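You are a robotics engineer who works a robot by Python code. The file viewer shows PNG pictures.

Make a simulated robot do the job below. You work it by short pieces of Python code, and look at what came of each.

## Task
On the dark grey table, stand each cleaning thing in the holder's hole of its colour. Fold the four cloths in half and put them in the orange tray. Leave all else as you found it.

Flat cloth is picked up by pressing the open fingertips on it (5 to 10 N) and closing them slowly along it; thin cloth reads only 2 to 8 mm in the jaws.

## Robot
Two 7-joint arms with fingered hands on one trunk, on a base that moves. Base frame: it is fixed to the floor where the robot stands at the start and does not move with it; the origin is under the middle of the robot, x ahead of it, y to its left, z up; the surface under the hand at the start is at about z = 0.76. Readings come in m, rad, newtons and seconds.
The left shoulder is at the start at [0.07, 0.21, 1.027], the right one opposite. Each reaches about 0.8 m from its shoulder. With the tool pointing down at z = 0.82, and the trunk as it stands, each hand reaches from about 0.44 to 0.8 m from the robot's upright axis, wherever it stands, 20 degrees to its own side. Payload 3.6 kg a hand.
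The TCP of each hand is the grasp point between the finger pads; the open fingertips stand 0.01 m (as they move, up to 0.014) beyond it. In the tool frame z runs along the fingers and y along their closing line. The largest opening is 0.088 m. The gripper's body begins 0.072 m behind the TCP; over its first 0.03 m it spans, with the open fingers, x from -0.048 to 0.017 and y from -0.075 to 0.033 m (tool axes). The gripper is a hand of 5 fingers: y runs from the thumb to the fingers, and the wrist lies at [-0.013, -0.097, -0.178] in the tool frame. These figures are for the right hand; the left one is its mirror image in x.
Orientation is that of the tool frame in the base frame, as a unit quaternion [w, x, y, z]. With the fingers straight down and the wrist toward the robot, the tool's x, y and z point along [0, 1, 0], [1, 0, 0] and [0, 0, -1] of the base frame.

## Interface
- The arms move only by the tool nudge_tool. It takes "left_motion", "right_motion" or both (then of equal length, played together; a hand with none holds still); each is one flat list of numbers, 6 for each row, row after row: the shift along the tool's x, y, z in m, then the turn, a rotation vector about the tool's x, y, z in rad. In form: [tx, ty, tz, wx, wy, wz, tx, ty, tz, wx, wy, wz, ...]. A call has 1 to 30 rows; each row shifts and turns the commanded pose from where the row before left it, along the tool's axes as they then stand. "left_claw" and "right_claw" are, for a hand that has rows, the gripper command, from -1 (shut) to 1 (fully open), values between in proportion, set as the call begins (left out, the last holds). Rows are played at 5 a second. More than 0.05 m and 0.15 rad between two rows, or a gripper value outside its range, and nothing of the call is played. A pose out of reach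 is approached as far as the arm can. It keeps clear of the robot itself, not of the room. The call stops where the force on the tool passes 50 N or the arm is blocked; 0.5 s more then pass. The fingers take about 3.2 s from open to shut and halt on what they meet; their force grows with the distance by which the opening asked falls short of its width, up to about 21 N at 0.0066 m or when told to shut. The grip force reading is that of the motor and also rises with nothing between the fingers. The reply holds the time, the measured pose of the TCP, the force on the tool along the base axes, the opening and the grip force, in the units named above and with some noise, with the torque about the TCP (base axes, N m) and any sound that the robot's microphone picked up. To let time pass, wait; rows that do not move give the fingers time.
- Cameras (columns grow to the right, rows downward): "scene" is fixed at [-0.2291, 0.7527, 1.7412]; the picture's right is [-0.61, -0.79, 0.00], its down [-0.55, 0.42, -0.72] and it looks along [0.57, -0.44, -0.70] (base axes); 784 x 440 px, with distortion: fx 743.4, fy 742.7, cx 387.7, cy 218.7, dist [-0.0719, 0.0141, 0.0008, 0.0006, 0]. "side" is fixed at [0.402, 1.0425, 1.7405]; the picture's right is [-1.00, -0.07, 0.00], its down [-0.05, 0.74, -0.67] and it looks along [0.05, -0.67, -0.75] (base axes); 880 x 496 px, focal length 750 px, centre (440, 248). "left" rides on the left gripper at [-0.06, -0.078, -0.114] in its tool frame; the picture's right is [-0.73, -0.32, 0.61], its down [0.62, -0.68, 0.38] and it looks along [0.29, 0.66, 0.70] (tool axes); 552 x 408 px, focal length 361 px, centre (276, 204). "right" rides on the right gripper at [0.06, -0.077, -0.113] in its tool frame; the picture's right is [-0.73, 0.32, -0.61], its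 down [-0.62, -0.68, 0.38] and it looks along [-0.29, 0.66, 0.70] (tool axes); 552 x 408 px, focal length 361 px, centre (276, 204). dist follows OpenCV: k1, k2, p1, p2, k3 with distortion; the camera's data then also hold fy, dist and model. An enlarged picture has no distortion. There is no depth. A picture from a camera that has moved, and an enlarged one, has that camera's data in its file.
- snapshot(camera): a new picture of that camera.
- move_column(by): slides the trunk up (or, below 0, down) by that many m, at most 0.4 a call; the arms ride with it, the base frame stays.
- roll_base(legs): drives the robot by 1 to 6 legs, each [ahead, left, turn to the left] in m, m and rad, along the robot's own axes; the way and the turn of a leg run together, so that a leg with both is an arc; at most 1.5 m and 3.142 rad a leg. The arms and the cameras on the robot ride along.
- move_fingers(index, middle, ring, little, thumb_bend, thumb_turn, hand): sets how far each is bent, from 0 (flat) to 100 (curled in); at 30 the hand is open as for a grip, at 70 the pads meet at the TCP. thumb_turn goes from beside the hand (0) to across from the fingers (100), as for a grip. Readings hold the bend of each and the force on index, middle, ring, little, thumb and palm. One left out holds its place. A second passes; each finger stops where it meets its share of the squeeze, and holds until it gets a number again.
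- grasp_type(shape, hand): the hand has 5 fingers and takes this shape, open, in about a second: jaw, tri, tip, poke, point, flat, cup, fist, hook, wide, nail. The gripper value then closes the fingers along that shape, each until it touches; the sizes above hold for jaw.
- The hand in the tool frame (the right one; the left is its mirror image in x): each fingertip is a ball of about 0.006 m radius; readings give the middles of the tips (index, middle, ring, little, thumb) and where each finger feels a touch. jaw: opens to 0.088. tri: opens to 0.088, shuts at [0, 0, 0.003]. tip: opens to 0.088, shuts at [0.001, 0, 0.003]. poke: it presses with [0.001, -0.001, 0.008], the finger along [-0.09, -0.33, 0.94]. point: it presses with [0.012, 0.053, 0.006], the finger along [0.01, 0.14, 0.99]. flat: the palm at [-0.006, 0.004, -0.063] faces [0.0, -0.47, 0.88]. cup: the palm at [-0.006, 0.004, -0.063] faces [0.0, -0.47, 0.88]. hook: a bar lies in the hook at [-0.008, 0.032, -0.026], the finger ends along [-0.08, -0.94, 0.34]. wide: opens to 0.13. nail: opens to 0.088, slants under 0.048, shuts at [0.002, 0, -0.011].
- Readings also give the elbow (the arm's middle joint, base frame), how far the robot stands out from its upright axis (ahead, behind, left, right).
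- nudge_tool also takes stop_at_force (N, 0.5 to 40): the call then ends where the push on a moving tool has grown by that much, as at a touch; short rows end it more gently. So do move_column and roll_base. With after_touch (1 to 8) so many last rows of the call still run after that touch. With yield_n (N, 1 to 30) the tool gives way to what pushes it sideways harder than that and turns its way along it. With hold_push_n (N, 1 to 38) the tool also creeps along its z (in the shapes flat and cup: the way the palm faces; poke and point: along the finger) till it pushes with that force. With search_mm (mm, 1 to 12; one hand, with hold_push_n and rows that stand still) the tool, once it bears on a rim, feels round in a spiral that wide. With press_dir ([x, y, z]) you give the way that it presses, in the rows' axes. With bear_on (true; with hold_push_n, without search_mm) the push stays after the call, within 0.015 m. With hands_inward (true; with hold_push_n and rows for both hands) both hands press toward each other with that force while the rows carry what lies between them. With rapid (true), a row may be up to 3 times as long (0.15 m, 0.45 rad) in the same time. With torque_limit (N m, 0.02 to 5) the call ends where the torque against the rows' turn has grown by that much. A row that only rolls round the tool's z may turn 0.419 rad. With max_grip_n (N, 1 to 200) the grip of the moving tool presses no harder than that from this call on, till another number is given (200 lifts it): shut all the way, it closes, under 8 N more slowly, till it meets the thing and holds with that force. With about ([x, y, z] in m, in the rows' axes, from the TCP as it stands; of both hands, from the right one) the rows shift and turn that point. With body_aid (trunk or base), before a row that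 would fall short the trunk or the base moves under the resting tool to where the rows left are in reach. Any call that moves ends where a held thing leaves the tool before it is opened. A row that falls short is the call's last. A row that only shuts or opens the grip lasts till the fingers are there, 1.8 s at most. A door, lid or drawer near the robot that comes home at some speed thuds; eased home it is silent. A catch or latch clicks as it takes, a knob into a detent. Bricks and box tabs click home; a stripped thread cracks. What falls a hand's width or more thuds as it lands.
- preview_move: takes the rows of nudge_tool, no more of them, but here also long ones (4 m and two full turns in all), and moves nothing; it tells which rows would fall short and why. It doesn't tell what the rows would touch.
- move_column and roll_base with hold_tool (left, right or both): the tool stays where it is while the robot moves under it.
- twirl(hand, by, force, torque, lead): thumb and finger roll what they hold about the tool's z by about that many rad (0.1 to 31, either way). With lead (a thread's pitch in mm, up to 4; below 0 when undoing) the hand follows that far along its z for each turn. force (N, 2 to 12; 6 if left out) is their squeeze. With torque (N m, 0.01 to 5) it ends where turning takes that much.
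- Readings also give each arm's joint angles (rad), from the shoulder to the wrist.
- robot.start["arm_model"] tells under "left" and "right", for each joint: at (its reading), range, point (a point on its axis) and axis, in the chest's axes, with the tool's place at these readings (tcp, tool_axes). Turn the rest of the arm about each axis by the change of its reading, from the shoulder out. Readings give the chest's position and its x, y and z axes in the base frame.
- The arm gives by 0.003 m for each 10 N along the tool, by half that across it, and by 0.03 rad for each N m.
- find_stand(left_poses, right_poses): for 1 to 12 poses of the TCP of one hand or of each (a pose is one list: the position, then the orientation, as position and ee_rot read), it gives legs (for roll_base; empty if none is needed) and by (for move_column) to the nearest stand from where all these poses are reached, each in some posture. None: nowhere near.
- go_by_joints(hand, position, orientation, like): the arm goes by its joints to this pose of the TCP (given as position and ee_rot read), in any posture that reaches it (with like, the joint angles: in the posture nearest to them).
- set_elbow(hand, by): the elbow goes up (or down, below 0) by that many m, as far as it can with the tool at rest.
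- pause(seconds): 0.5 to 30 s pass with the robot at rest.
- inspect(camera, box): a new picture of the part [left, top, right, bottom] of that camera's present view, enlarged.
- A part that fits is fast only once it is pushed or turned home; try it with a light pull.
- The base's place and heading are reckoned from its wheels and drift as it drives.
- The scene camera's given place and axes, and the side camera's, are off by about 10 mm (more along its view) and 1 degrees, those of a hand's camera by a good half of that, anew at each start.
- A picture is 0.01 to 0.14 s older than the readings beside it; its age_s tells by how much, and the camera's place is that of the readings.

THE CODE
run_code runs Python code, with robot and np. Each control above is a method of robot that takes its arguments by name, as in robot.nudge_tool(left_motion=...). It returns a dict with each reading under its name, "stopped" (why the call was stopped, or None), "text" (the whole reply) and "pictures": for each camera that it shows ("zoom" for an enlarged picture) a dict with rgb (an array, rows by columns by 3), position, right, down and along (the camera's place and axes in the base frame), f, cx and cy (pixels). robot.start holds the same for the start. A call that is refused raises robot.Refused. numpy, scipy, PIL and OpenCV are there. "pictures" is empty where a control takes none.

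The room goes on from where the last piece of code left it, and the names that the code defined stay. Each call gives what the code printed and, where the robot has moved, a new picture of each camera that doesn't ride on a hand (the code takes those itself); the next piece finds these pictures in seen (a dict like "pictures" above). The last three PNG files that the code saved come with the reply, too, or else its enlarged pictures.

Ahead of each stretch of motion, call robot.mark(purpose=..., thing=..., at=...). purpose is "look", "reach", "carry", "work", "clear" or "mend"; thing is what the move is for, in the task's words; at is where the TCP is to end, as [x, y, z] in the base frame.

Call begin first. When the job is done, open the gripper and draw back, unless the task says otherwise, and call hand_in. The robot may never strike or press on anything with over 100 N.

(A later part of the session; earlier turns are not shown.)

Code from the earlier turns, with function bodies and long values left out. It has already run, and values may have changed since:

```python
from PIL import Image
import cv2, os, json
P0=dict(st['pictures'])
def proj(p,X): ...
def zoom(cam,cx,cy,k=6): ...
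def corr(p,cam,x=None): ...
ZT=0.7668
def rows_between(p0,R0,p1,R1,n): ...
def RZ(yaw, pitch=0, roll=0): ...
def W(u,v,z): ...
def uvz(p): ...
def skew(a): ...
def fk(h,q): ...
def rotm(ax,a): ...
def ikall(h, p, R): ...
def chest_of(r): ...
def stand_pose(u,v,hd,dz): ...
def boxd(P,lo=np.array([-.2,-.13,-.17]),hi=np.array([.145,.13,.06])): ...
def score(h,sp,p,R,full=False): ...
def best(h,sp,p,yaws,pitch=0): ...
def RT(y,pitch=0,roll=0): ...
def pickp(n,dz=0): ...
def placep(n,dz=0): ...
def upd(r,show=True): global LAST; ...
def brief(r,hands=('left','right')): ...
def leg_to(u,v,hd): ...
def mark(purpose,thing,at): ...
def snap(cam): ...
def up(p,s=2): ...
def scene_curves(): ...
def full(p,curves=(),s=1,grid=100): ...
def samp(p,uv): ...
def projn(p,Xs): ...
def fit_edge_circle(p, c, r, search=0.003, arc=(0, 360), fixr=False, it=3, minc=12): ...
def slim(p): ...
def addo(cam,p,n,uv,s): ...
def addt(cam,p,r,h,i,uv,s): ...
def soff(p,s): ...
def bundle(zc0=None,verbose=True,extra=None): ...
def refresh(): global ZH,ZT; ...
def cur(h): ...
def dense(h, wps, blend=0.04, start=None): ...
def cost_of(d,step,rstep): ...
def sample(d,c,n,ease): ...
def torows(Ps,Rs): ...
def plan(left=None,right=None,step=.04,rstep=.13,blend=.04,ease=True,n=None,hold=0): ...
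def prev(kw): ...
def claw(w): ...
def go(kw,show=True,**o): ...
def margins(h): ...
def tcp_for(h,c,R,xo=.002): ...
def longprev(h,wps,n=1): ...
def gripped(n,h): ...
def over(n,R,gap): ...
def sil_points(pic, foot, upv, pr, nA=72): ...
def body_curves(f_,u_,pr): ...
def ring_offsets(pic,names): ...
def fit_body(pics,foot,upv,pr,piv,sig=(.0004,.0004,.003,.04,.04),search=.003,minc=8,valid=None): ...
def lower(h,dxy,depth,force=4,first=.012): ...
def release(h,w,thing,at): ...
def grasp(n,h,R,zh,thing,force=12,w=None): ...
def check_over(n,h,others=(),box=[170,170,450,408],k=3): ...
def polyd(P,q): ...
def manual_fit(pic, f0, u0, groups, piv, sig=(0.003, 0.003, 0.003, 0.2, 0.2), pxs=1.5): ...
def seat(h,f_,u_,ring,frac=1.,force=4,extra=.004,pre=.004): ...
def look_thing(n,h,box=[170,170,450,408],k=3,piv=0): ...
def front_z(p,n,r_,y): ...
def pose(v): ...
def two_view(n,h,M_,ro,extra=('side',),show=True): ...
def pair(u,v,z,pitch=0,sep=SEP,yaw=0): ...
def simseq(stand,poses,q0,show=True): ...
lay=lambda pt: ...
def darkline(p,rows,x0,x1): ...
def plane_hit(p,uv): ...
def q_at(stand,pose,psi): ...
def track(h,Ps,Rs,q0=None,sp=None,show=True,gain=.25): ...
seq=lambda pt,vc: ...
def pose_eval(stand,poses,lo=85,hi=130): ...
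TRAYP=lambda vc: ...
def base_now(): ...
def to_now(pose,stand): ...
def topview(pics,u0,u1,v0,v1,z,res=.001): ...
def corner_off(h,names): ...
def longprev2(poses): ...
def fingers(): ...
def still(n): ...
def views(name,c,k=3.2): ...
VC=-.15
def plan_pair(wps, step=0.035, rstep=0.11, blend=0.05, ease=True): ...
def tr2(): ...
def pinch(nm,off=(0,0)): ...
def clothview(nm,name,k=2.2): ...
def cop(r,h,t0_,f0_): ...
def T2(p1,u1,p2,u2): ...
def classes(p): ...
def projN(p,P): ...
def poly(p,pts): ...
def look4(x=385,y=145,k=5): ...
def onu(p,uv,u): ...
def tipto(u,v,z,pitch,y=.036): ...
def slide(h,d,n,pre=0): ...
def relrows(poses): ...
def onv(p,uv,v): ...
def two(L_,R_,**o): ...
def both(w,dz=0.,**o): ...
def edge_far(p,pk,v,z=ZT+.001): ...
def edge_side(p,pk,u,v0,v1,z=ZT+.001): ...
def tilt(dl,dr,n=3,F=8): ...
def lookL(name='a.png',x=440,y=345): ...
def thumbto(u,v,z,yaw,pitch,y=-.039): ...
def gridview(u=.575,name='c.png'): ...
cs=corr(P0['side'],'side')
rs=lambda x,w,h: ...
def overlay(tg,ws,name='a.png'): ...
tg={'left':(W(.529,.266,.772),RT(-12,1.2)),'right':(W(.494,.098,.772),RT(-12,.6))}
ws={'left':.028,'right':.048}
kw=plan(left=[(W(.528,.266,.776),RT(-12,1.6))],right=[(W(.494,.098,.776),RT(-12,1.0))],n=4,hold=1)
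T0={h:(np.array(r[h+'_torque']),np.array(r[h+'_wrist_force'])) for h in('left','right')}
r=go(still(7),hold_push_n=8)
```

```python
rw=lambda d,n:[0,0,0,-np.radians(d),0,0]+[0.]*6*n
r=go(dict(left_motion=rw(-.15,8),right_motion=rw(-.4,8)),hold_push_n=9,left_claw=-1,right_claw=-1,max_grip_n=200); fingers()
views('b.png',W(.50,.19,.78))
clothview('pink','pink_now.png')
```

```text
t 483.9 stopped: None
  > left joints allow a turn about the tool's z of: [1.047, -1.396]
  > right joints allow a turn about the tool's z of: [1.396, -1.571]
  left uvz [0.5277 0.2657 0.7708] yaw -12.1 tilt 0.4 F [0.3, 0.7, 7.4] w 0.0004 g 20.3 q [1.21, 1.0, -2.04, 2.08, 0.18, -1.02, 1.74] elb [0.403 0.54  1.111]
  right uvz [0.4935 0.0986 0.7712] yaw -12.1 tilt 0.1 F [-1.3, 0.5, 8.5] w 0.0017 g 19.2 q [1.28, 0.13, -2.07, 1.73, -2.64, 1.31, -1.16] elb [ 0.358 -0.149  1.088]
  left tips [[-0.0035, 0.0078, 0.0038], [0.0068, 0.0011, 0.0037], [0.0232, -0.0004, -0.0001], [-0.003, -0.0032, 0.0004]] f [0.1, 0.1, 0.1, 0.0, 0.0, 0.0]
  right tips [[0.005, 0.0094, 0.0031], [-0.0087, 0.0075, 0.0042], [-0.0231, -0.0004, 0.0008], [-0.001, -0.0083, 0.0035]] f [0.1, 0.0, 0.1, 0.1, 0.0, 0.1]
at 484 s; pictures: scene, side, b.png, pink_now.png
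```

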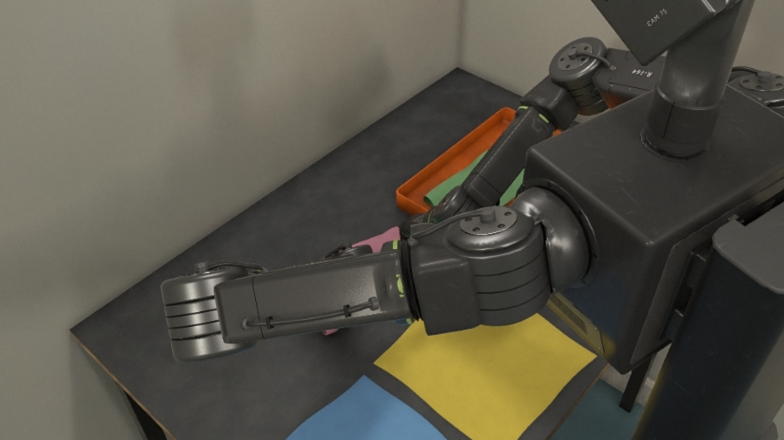

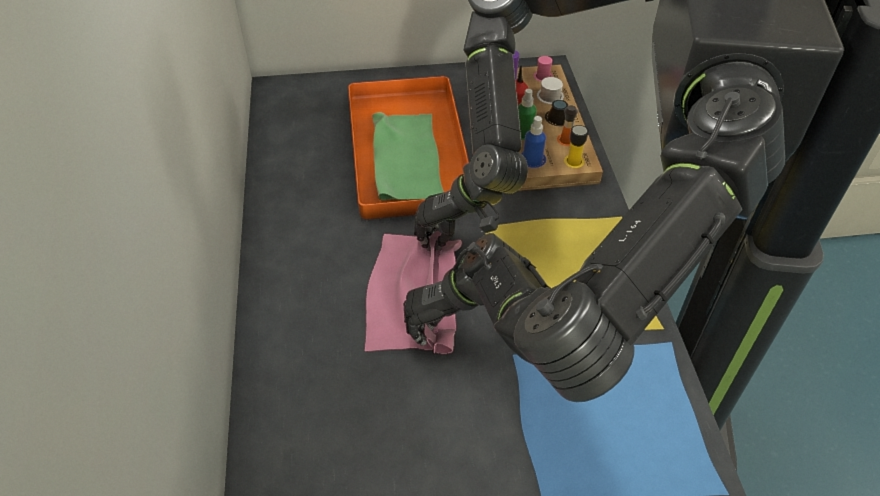

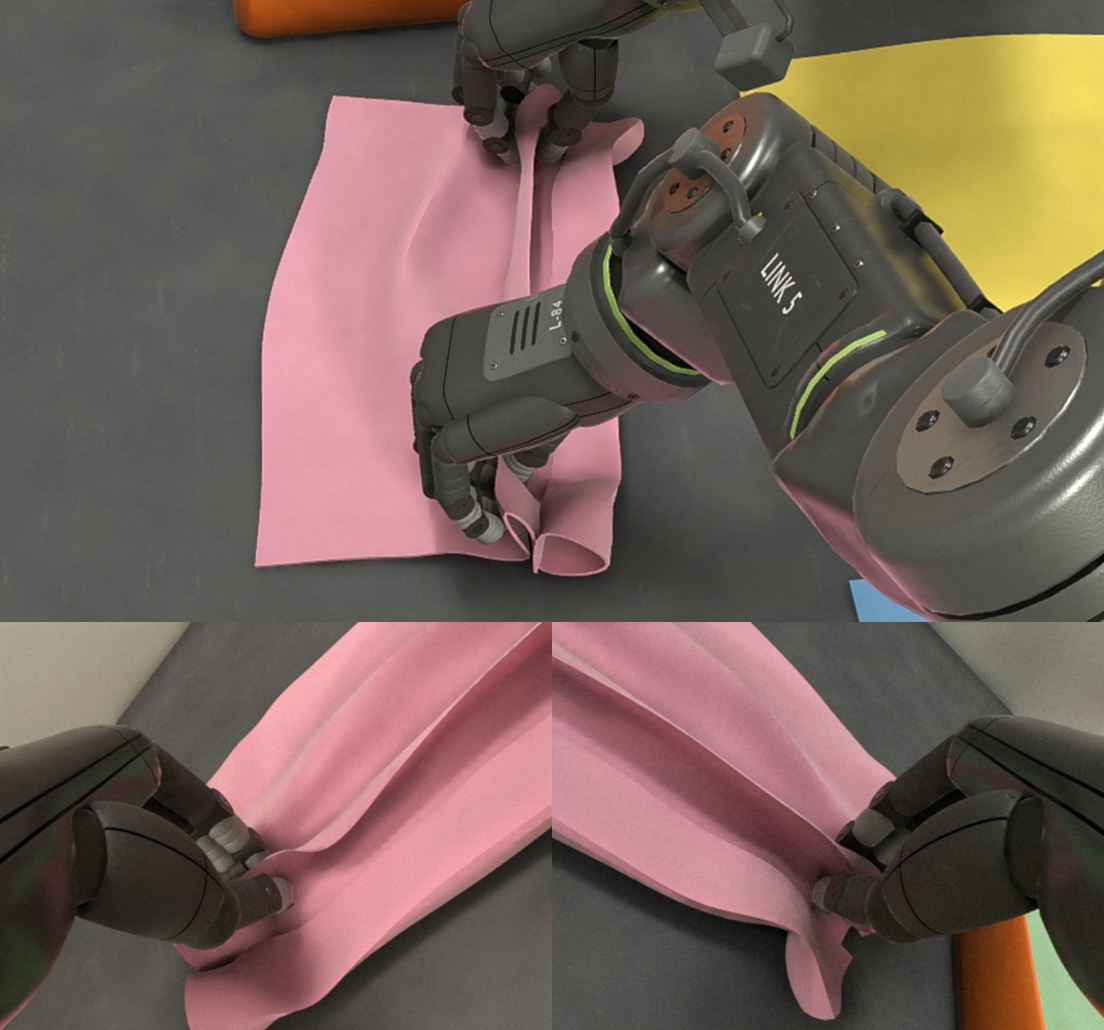

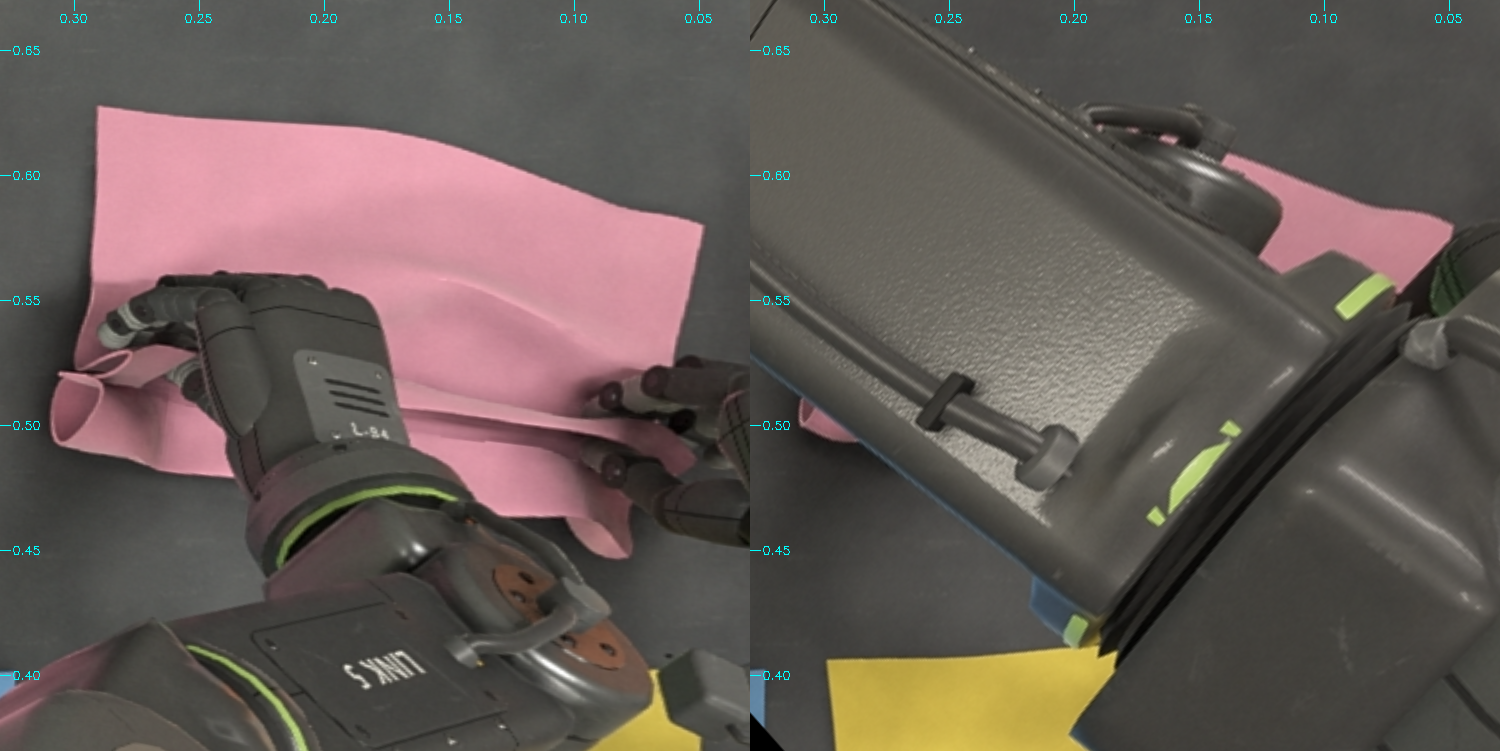

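```python
mark('carry','pink cloth',W(.515,.17,.92))
SPK=.171
kw=plan_pair([pair(.511,.182,.84,0,sep=SPK,yaw=-11.5),pair(.515,.17,.92,-4,sep=SPK,yaw=-6)],step=.025)
if prev(kw):
    r=go(kw); fingers()
    views('b.png',W(.51,.17,.86),k=2.8)
```

```text
preview 8 rows: ['every row is in reach']
t 486.6 stopped: None
  > left joints allow a turn about the tool's z of: [3.142, -1.745]
  > right joints allow a turn about the tool's z of: [1.396, -0.873]
  left uvz [0.5242 0.2547 0.9171] yaw -5.9 tilt 4.1 F [-0.1, 0.3, 0.4] w 0.0003 g 20.6 q [1.55, 1.1, -1.89, 2.36, 0.73, -1.3, 1.58] elb [0.4   0.557 1.176]
  right uvz [0.507  0.0847 0.9169] yaw -6.1 tilt 4.0 F [0.2, 0.4, 0.1] w 0.001 g 21.0 q [1.73, 0.22, -2.01, 1.96, -2.2, 1.22, -1.32] elb [ 0.363 -0.179  1.224]
  left tips [[-0.0035, 0.0078, 0.0038], [0.0068, 0.0011, 0.0037], [0.0232, -0.0004, -0.0001], [-0.003, -0.0032, 0.0004]] f [0.0, 0.0, 0.0, 0.1, 0.1, 0.1]
  right tips [[0.0013, 0.0099, 0.0025], [-0.009, 0.0061, 0.0036], [-0.0231, 0.001, 0.0005], [-0.0006, -0.0035, 0.0019]] f [0.0, 0.0, 0.0, 0.0, 0.0, 0.1]
at 488 s; pictures: scene, side, b.png
```

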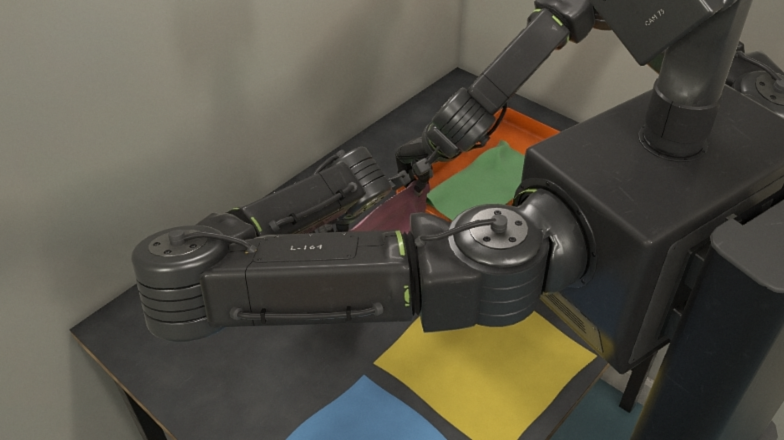

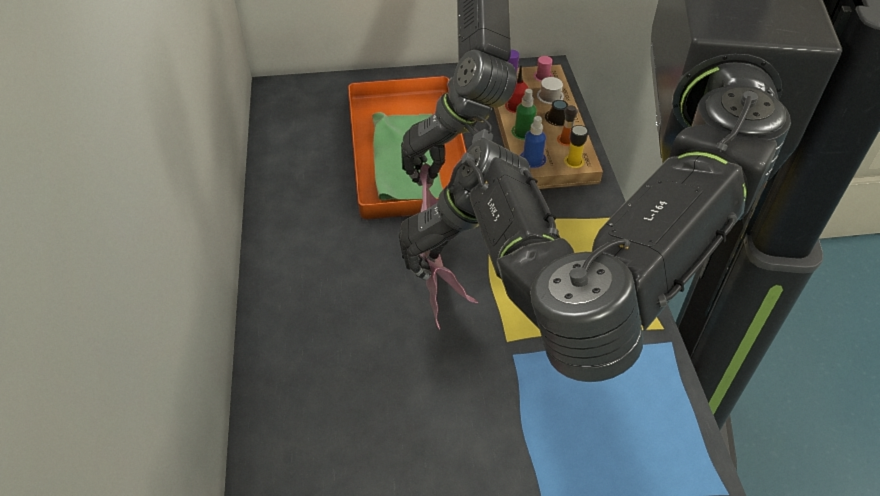

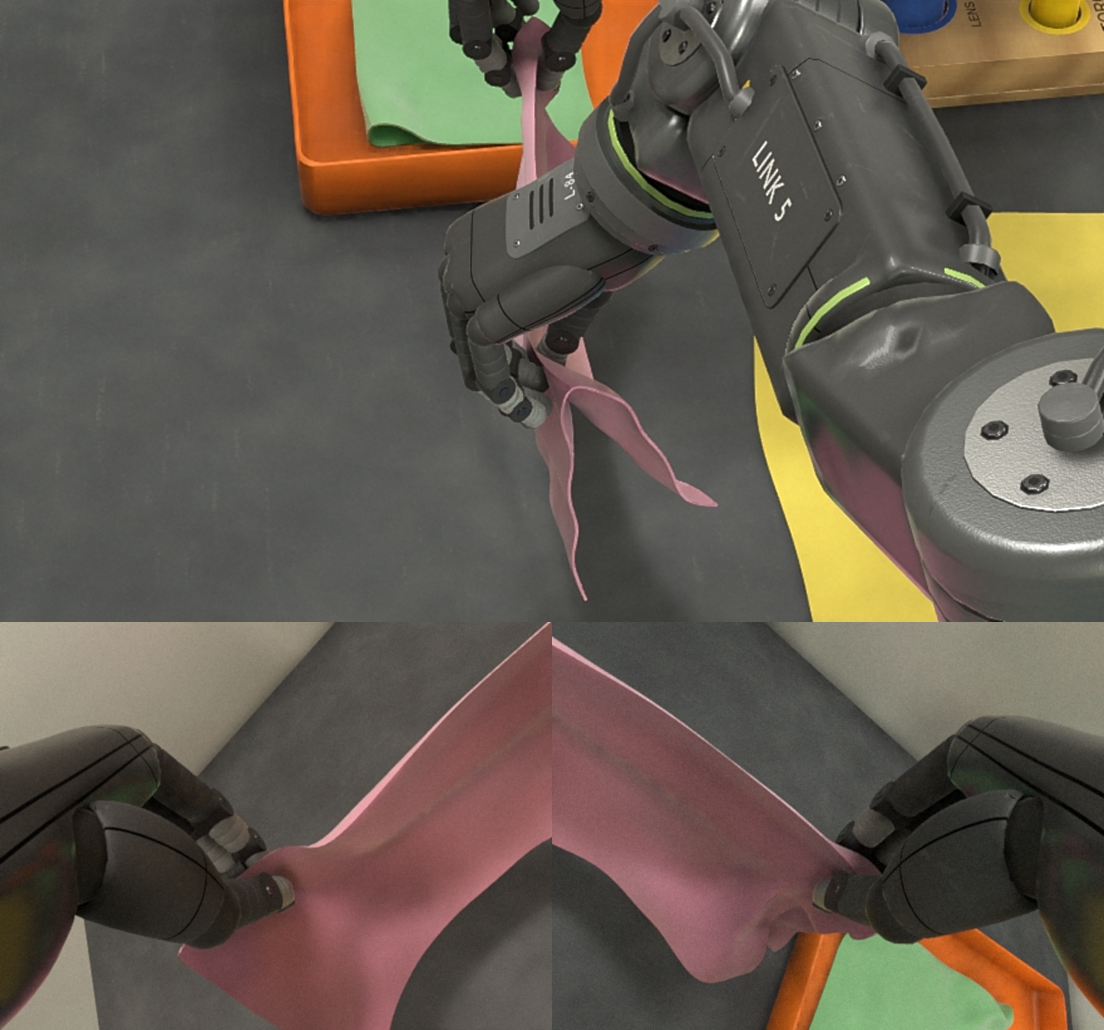

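```python
uv=proj(cs,W(.49,.27,.86)); a=zoom('side',uv[0],uv[1],5)['rgb']
sc_=corr(P0['scene'],'scene'); uv=proj(sc_,W(.50,.10,.86)); b=zoom('scene',uv[0],uv[1],5)['rgb']
c=snap('left')['rgb']; d=zoom('right',200,300,1.9)['rgb']
Image.fromarray(np.vstack([np.hstack([rs(a,880,496),rs(b,880,496)]),np.hstack([rs(c,880,650),rs(d,880,650)])])).save('a.png')
```

```text
at 488 s; pictures: a.png
```

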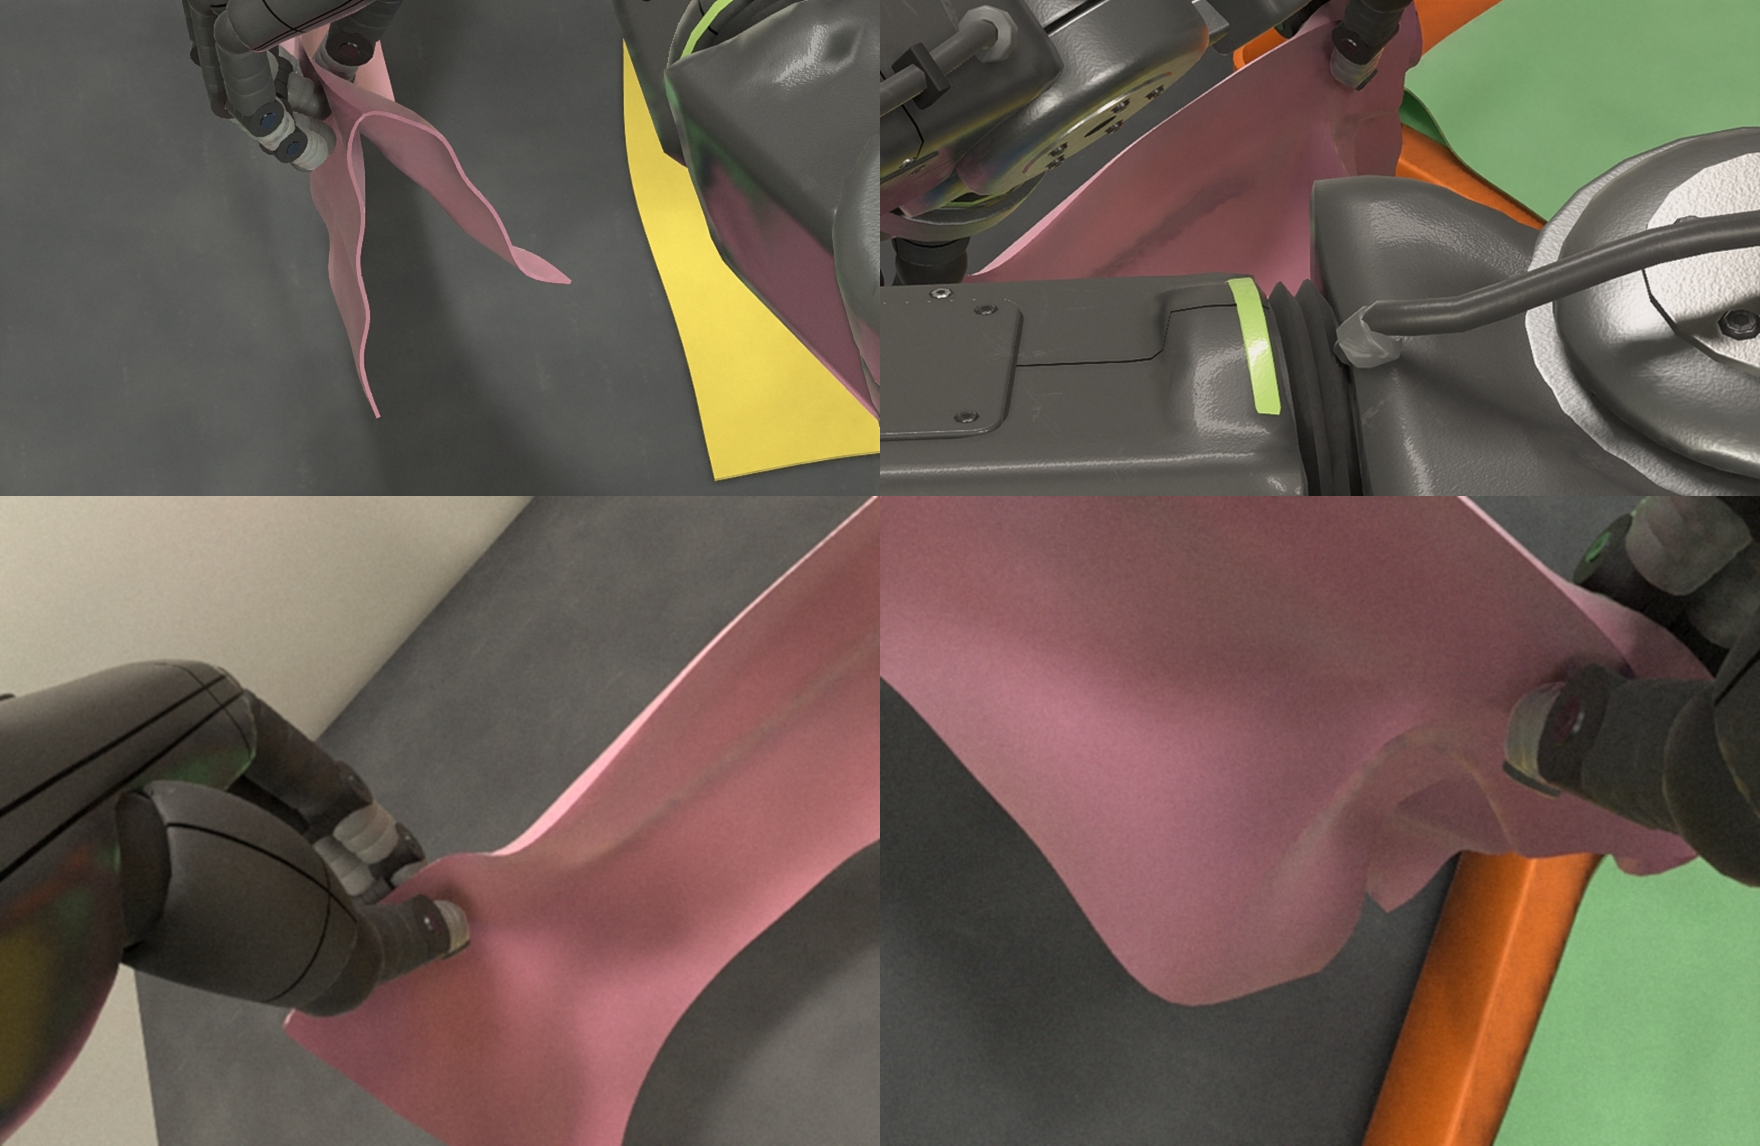

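```python
upd(robot.pause(seconds=1.5),False)
def hang(name='a.png',u=.49,vl_=.27,vr_=.10,z=.86):
    uv=proj(cs,W(u,vl_,z)); a=zoom('side',uv[0],uv[1],5)['rgb']
    uv=proj(sc_,W(u,vr_,z)); b=zoom('scene',uv[0],uv[1],4)['rgb']
    c=snap('left')['rgb']; d=snap('right')['rgb']
    Image.fromarray(np.vstack([np.hstack([rs(a,880,496),rs(b,880,496)]),np.hstack([rs(c,880,650),rs(d,880,650)])])).save(name)
hang()
```

```text
at 489 s; pictures: scene, side, a.png
```

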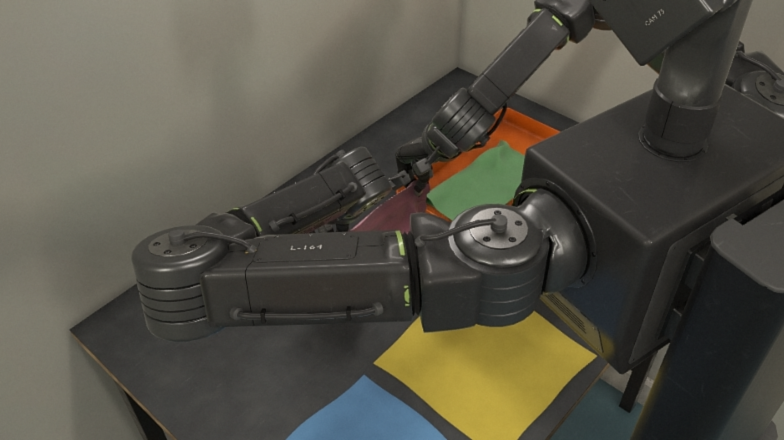

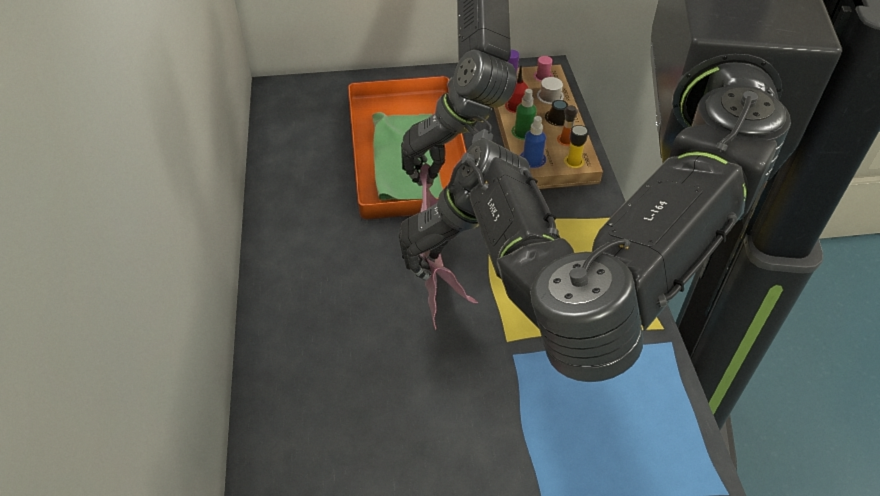

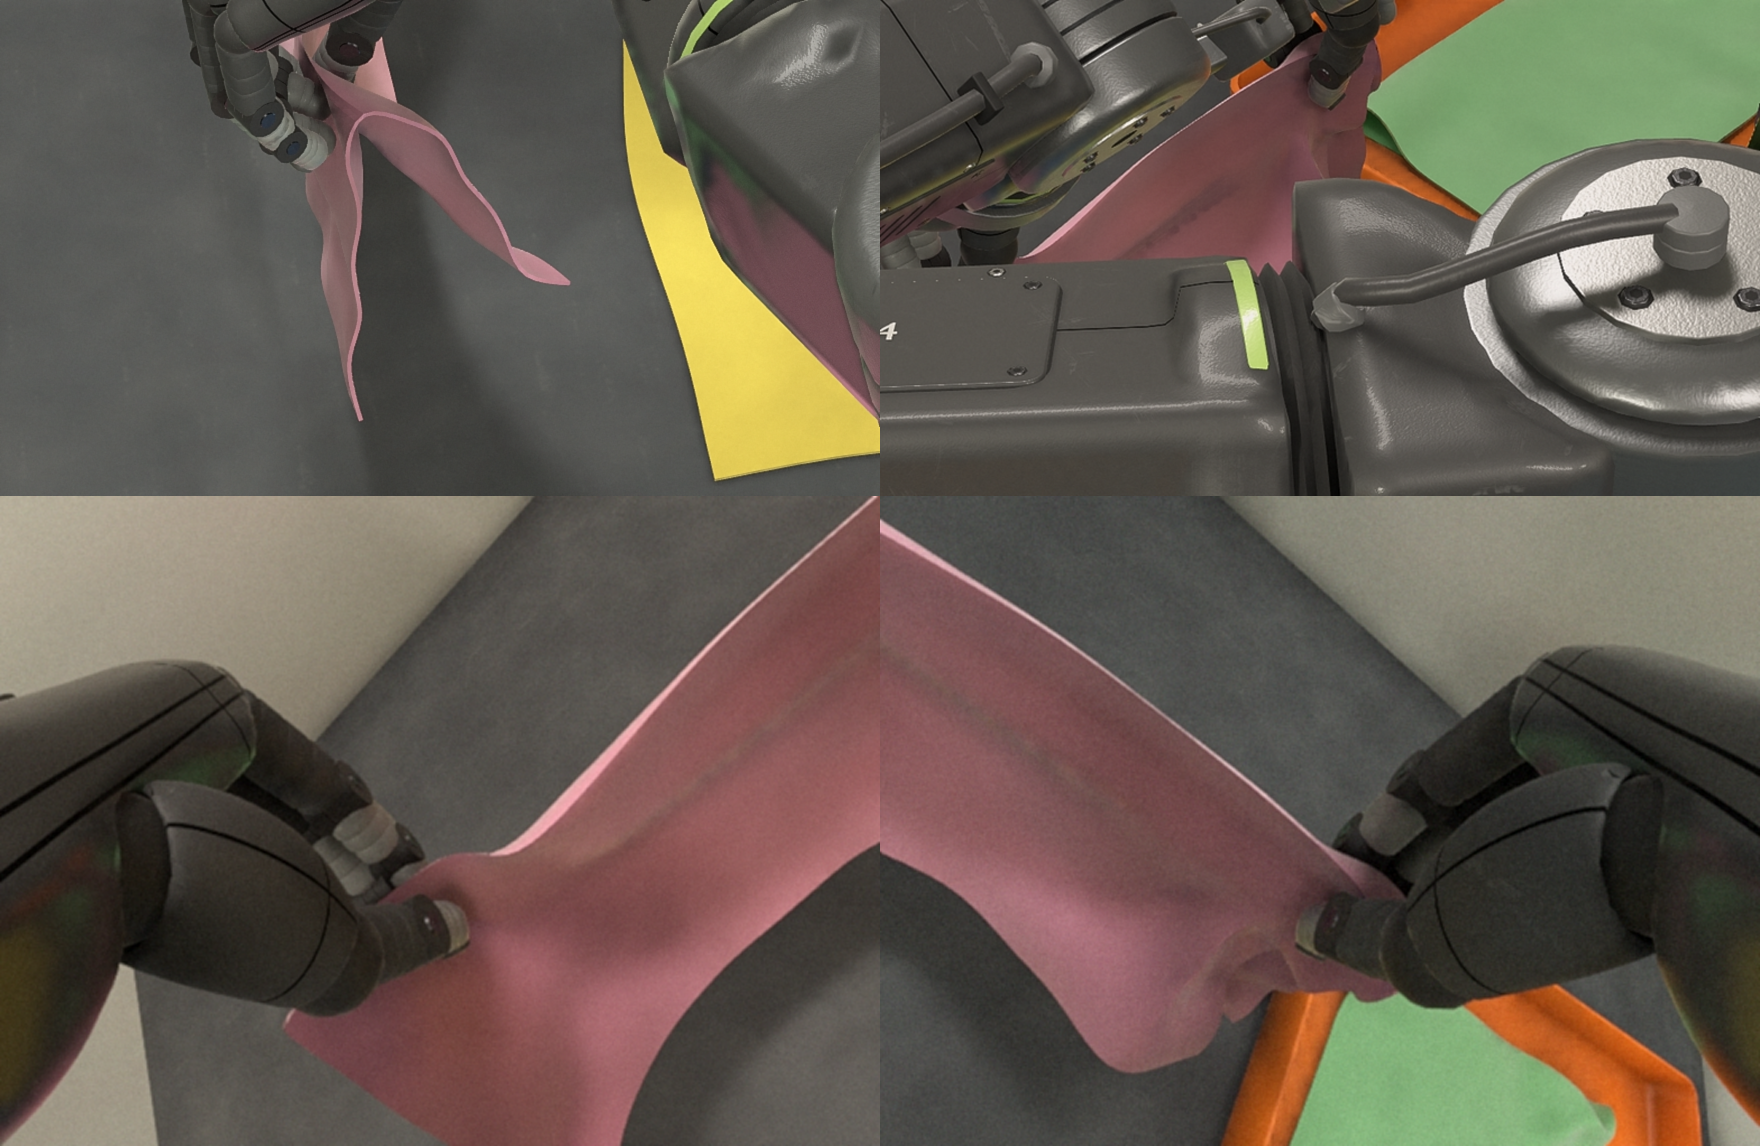

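```python
SPK=.172
mark('carry','pink cloth',W(.47,VC,.899))
kw=plan_pair([pair(.53,.07,.936,-9,sep=SPK,yaw=-2),pair(.50,-.04,.936,-12,sep=SPK),pair(.474,VC+.008,.925,-14,sep=SPK),pair(.47,VC,.90,-14,sep=SPK)],step=.032)
if prev(kw):
    tr2()
    r=go(kw); fingers()
    look4()
```

```text
preview 13 rows: ['every row is in reach']
left q [ 1.72 -0.12 -2.02  1.54  1.34 -1.24  1.98] err 0.0000 margin 0.02 elbow min [0.4  0.21 1.17] max [0.49 0.56 1.24]
right q [ 1.65  1.13 -1.97  1.9  -1.9   0.92 -2.5 ] err 0.0000 margin 0.26 elbow min [ 0.17 -0.36  1.19] max [ 0.36 -0.18  1.24]
t 493.0 stopped: None
  > left joints allow a turn about the tool's z of: [2.618, -0.698]
  > right joints allow a turn about the tool's z of: [1.571, -0.175]
  left uvz [ 0.4706 -0.0636  0.8992] yaw 0.1 tilt 13.9 F [0.2, 0.8, 0.2] w 0.0003 g 20.8 q [1.6, -0.06, -1.9, 1.56, 1.21, -1.38, 1.96] elb [0.464 0.224 1.19 ]
  right uvz [ 0.4705 -0.2353  0.9   ] yaw 0.1 tilt 14.0 F [0.4, 0.5, 1.1] w 0.001 g 21.0 q [1.82, 1.09, -2.18, 1.91, -1.87, 0.84, -2.45] elb [ 0.172 -0.359  1.212]
  left tips [[-0.0035, 0.0078, 0.0038], [0.0068, 0.0011, 0.0037], [0.0232, -0.0004, -0.0001], [-0.003, -0.0032, 0.0004]] f [0.0, 0.0, 0.1, 0.0, 0.0, 0.0]
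  right tips [[0.0013, 0.0099, 0.0025], [-0.009, 0.0061, 0.0036], [-0.0231, 0.001, 0.0005], [-0.0006, -0.0035, 0.0019]] f [0.1, 0.1, 0.0, 0.1, 0.1, 0.0]
at 493 s; pictures: scene, side, a.png
```

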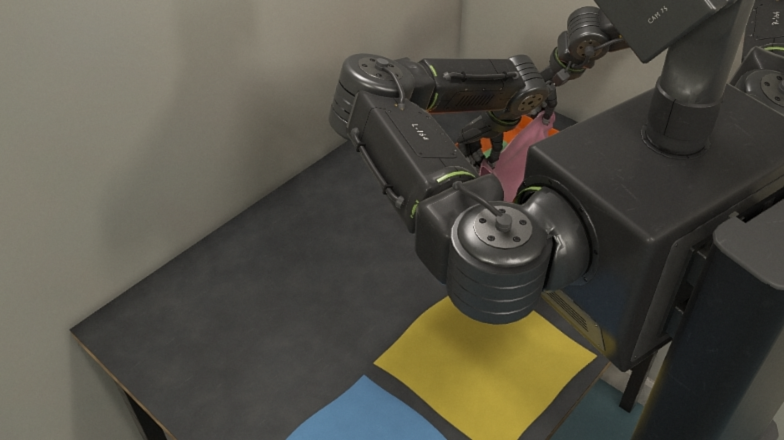

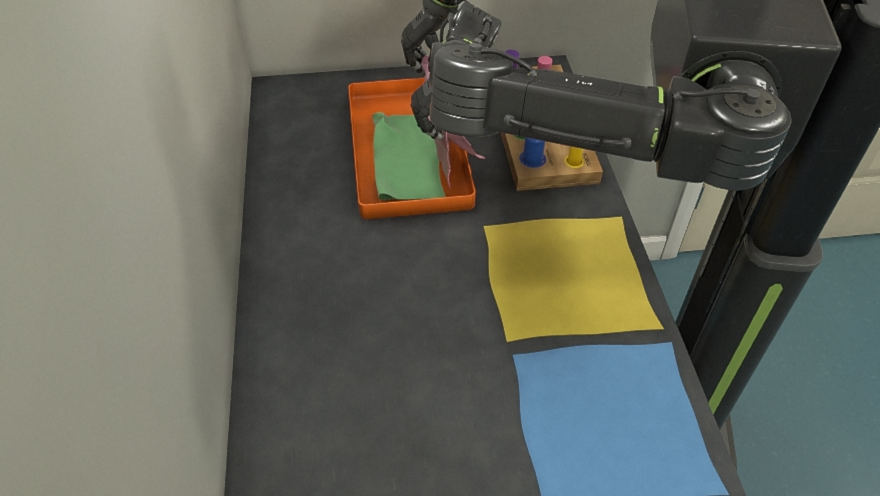

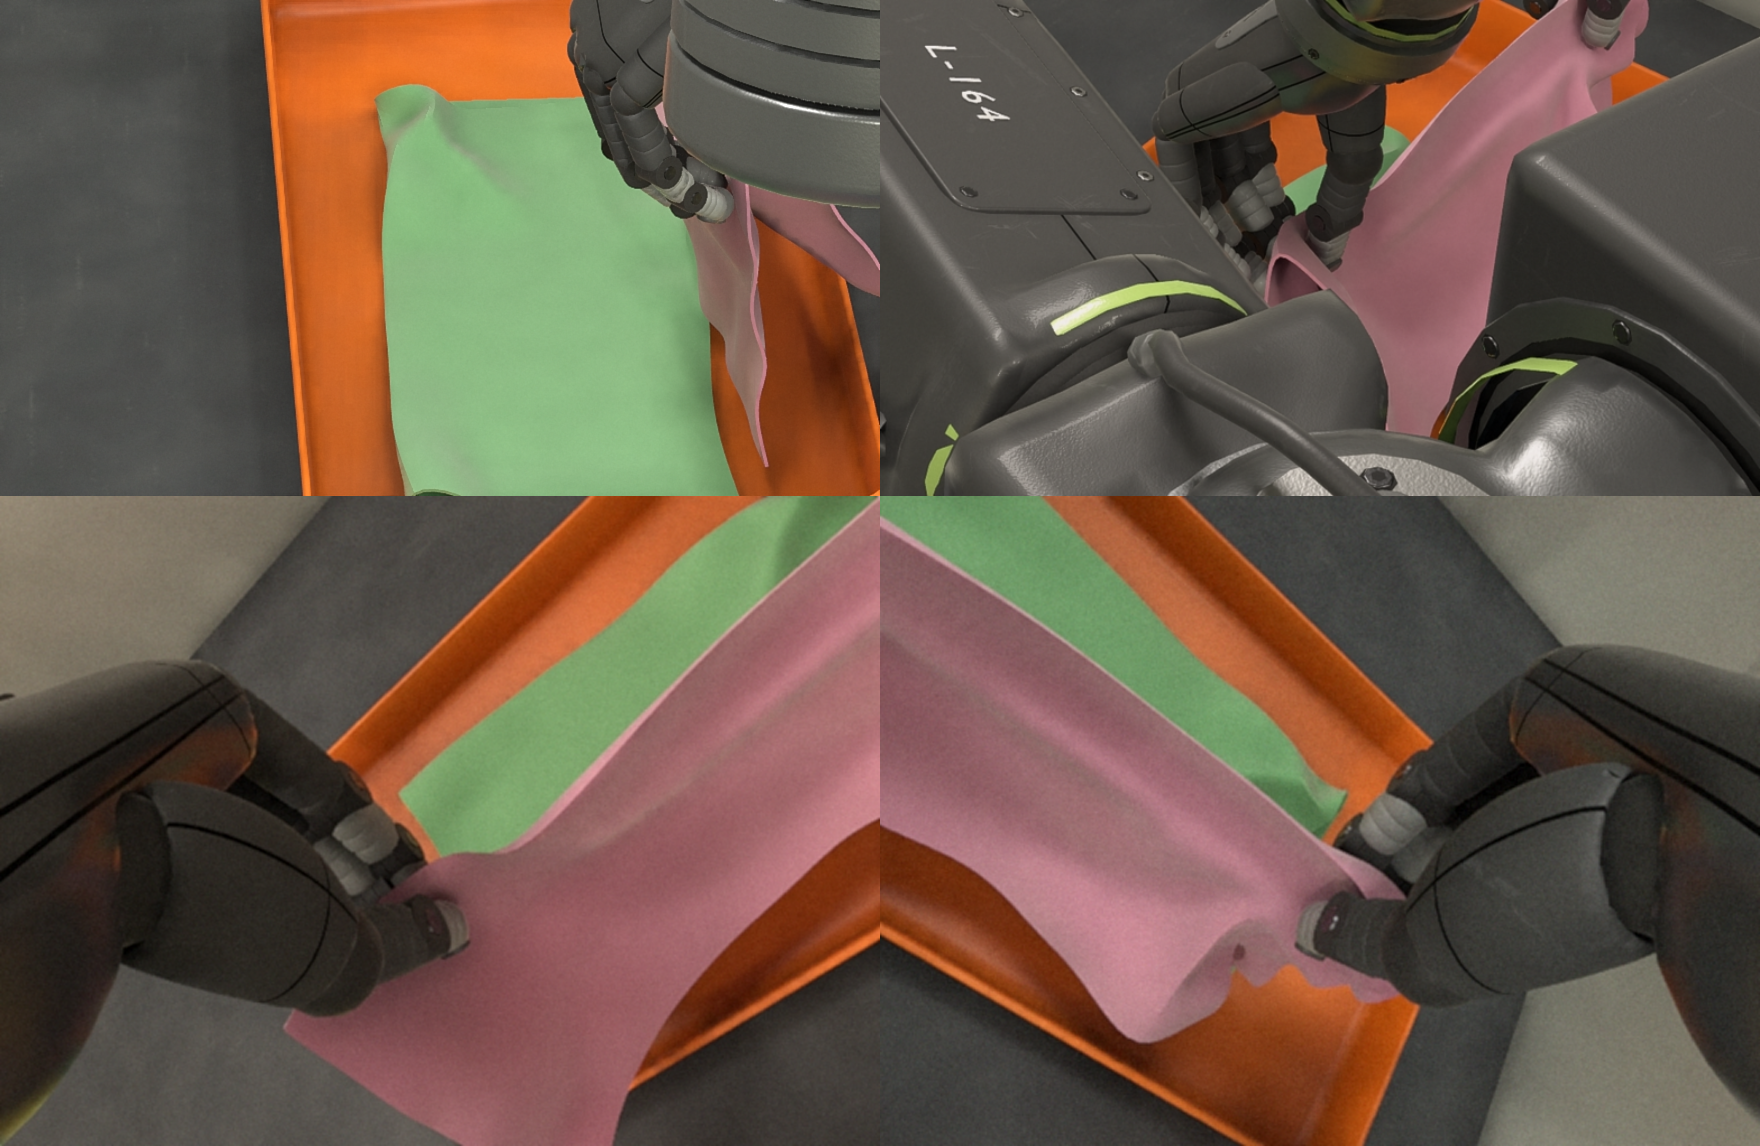

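```python
mark('carry','pink cloth',W(.55,VC,.808))
kw=plan_pair([pair(.475,VC,.874,-14,sep=SPK),pair(.515,VC,.847,-14,sep=SPK),pair(.55,VC,.808,-14,sep=SPK)],step=.014)
if prev(kw):
    r=go(kw)
    look4(410,150,4)
```

```text
preview 11 rows: ['every row is in reach']
t 496.2 stopped: None
  > left joints allow a turn about the tool's z of: [1.92, -0.524]
  > right joints allow a turn about the tool's z of: [1.745, -0.175]
  left uvz [ 0.5501 -0.0645  0.8076] yaw 0.1 tilt 13.9 F [-0.4, 0.1, 0.7] w 0.0003 g 20.7 q [1.25, -0.07, -1.73, 1.13, 0.91, -1.3, 1.61] elb [0.446 0.226 1.087]
  right uvz [ 0.5498 -0.2368  0.8084] yaw 0.1 tilt 14.0 F [0.3, 0.3, 0.8] w 0.001 g 20.9 q [1.55, 0.78, -2.15, 1.43, -1.76, 0.62, -2.56] elb [ 0.26  -0.314  1.167]
at 496 s; pictures: scene, side, a.png
```

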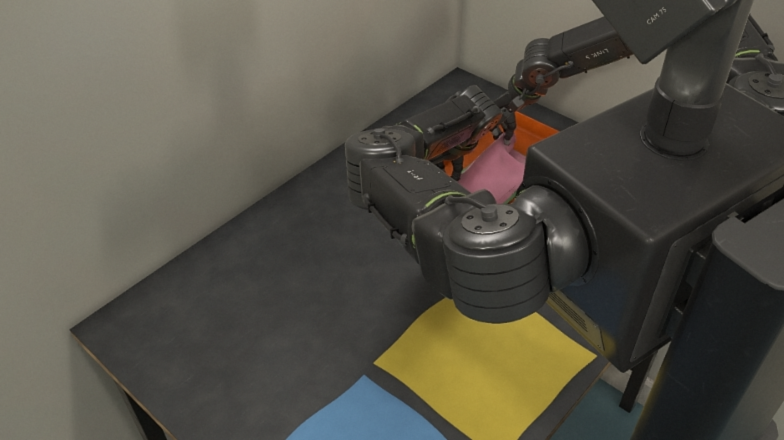

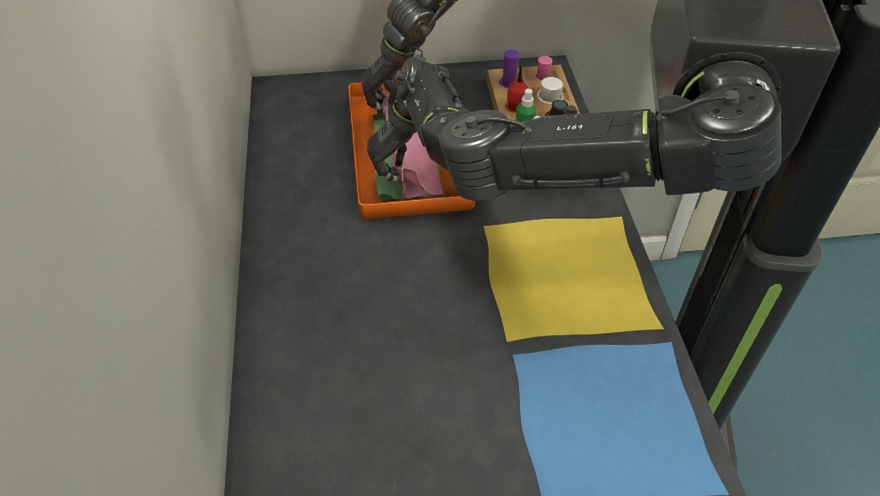

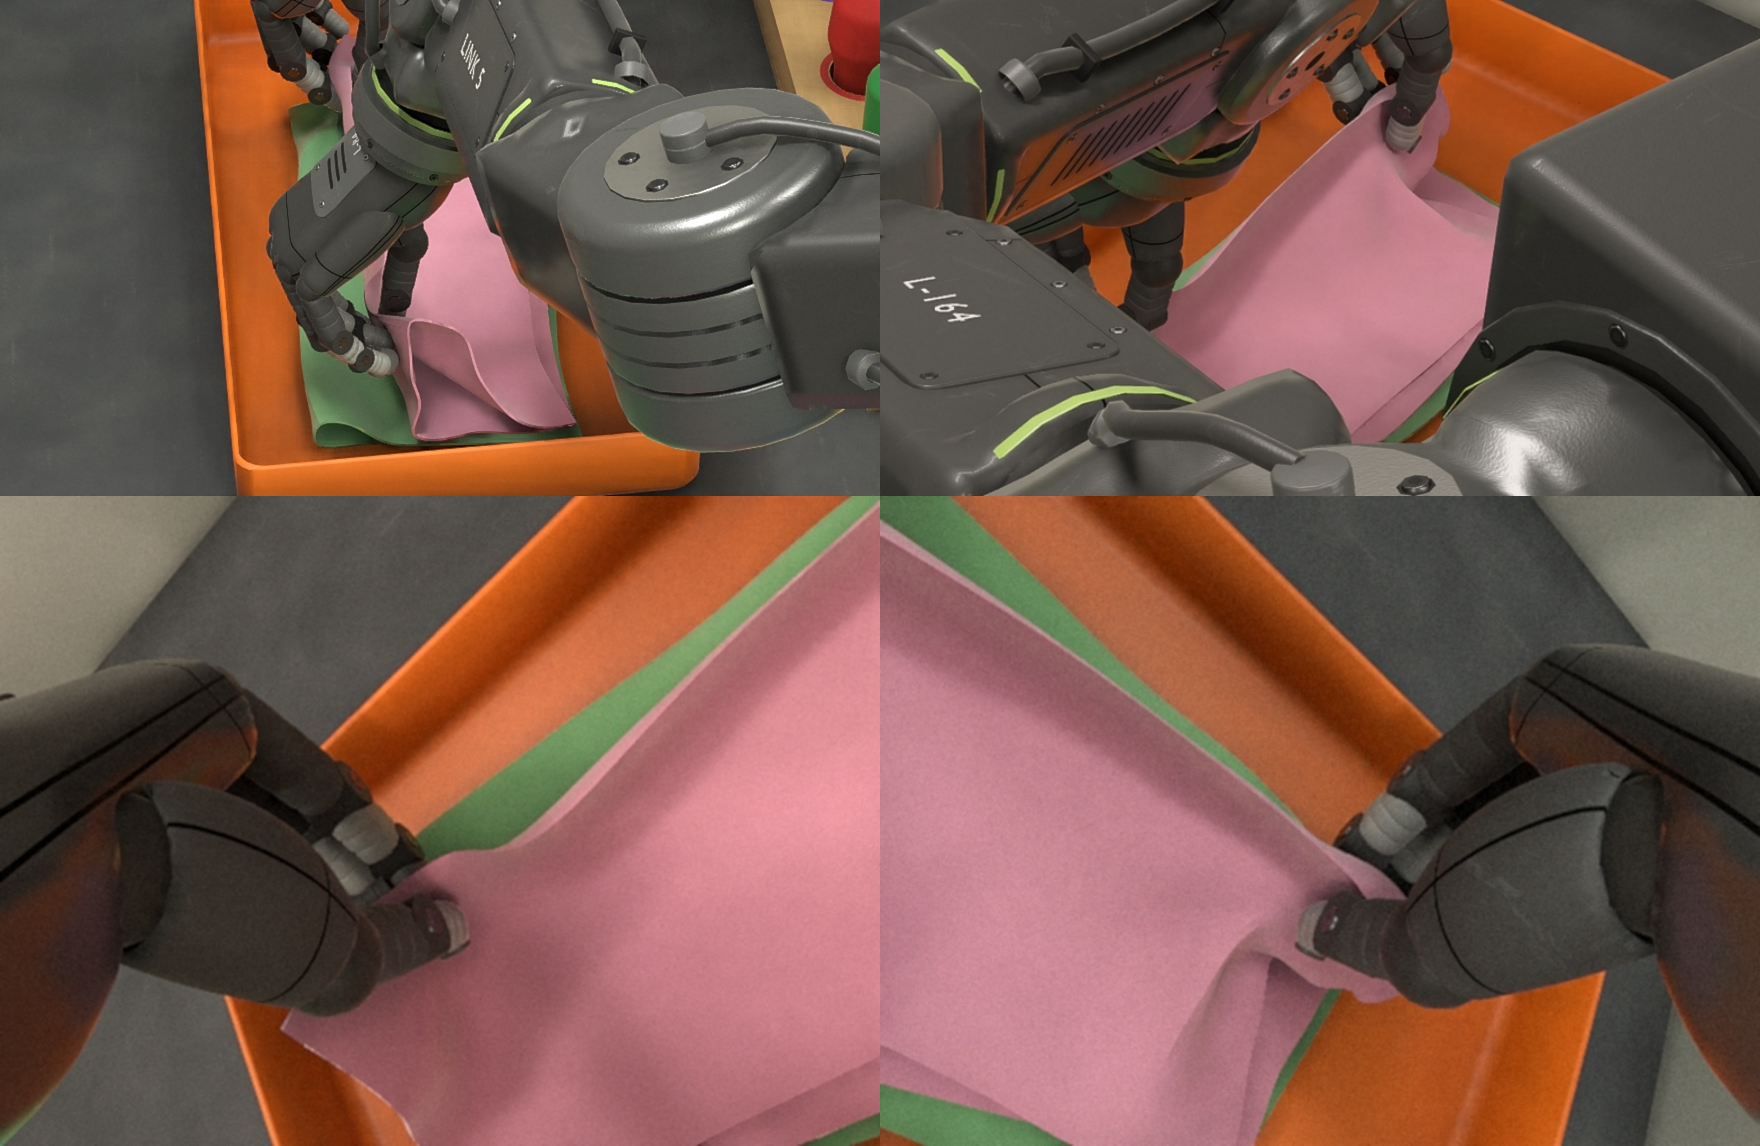

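```python
mark('carry','pink cloth',W(.568,VC,.803))
r=go(plan_pair([pair(.568,VC,.803,-14,sep=SPK)],step=.008),show=False)
mark('clear','pink cloth',W(.562,VC,.835))
SP=SPK
kw=both([(.562,VC,.803,-14)],n=4,ease=False,hold=2)
r=go(kw,left_claw=claw(.032),right_claw=claw(.032),show=False); print(r['stopped'])
r=go(both([(.563,VC,.833,-12)],n=3,ease=False)); fingers()
look4(400,150,4)
```

```text
None
t 499.9 stopped: None
  > left joints allow a turn about the tool's z of: [1.92, -0.524]
  > right joints allow a turn about the tool's z of: [1.745, -0.175]
  left uvz [ 0.5624 -0.0642  0.833 ] yaw 0.2 tilt 11.8 F [0.5, 0.4, -0.1] w 0.0309 g 0.1 q [1.28, -0.04, -1.7, 1.17, 0.9, -1.34, 1.6] elb [0.452 0.231 1.098]
  right uvz [ 0.5624 -0.2355  0.8329] yaw -0.5 tilt 11.8 F [0.3, 0.2, 0.2] w 0.0334 g 0.1 q [1.58, 0.79, -2.12, 1.45, -1.78, 0.64, -2.54] elb [ 0.258 -0.316  1.176]
  left tips [[-0.005, 0.0219, 0.0033], [0.0087, 0.0214, 0.0028], [0.0229, 0.0215, -0.0001], [-0.0007, -0.0225, 0.0034]] f [0.0, 0.0, 0.0, 0.0, 0.0, 0.0]
  right tips [[0.005, 0.0223, 0.0035], [-0.0091, 0.0214, 0.002], [-0.0231, 0.0223, 0.0002], [-0.0003, -0.0225, 0.0022]] f [0.0, 0.0, 0.1, 0.0, 0.1, 0.0]
at 500 s; pictures: scene, side, a.png
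```

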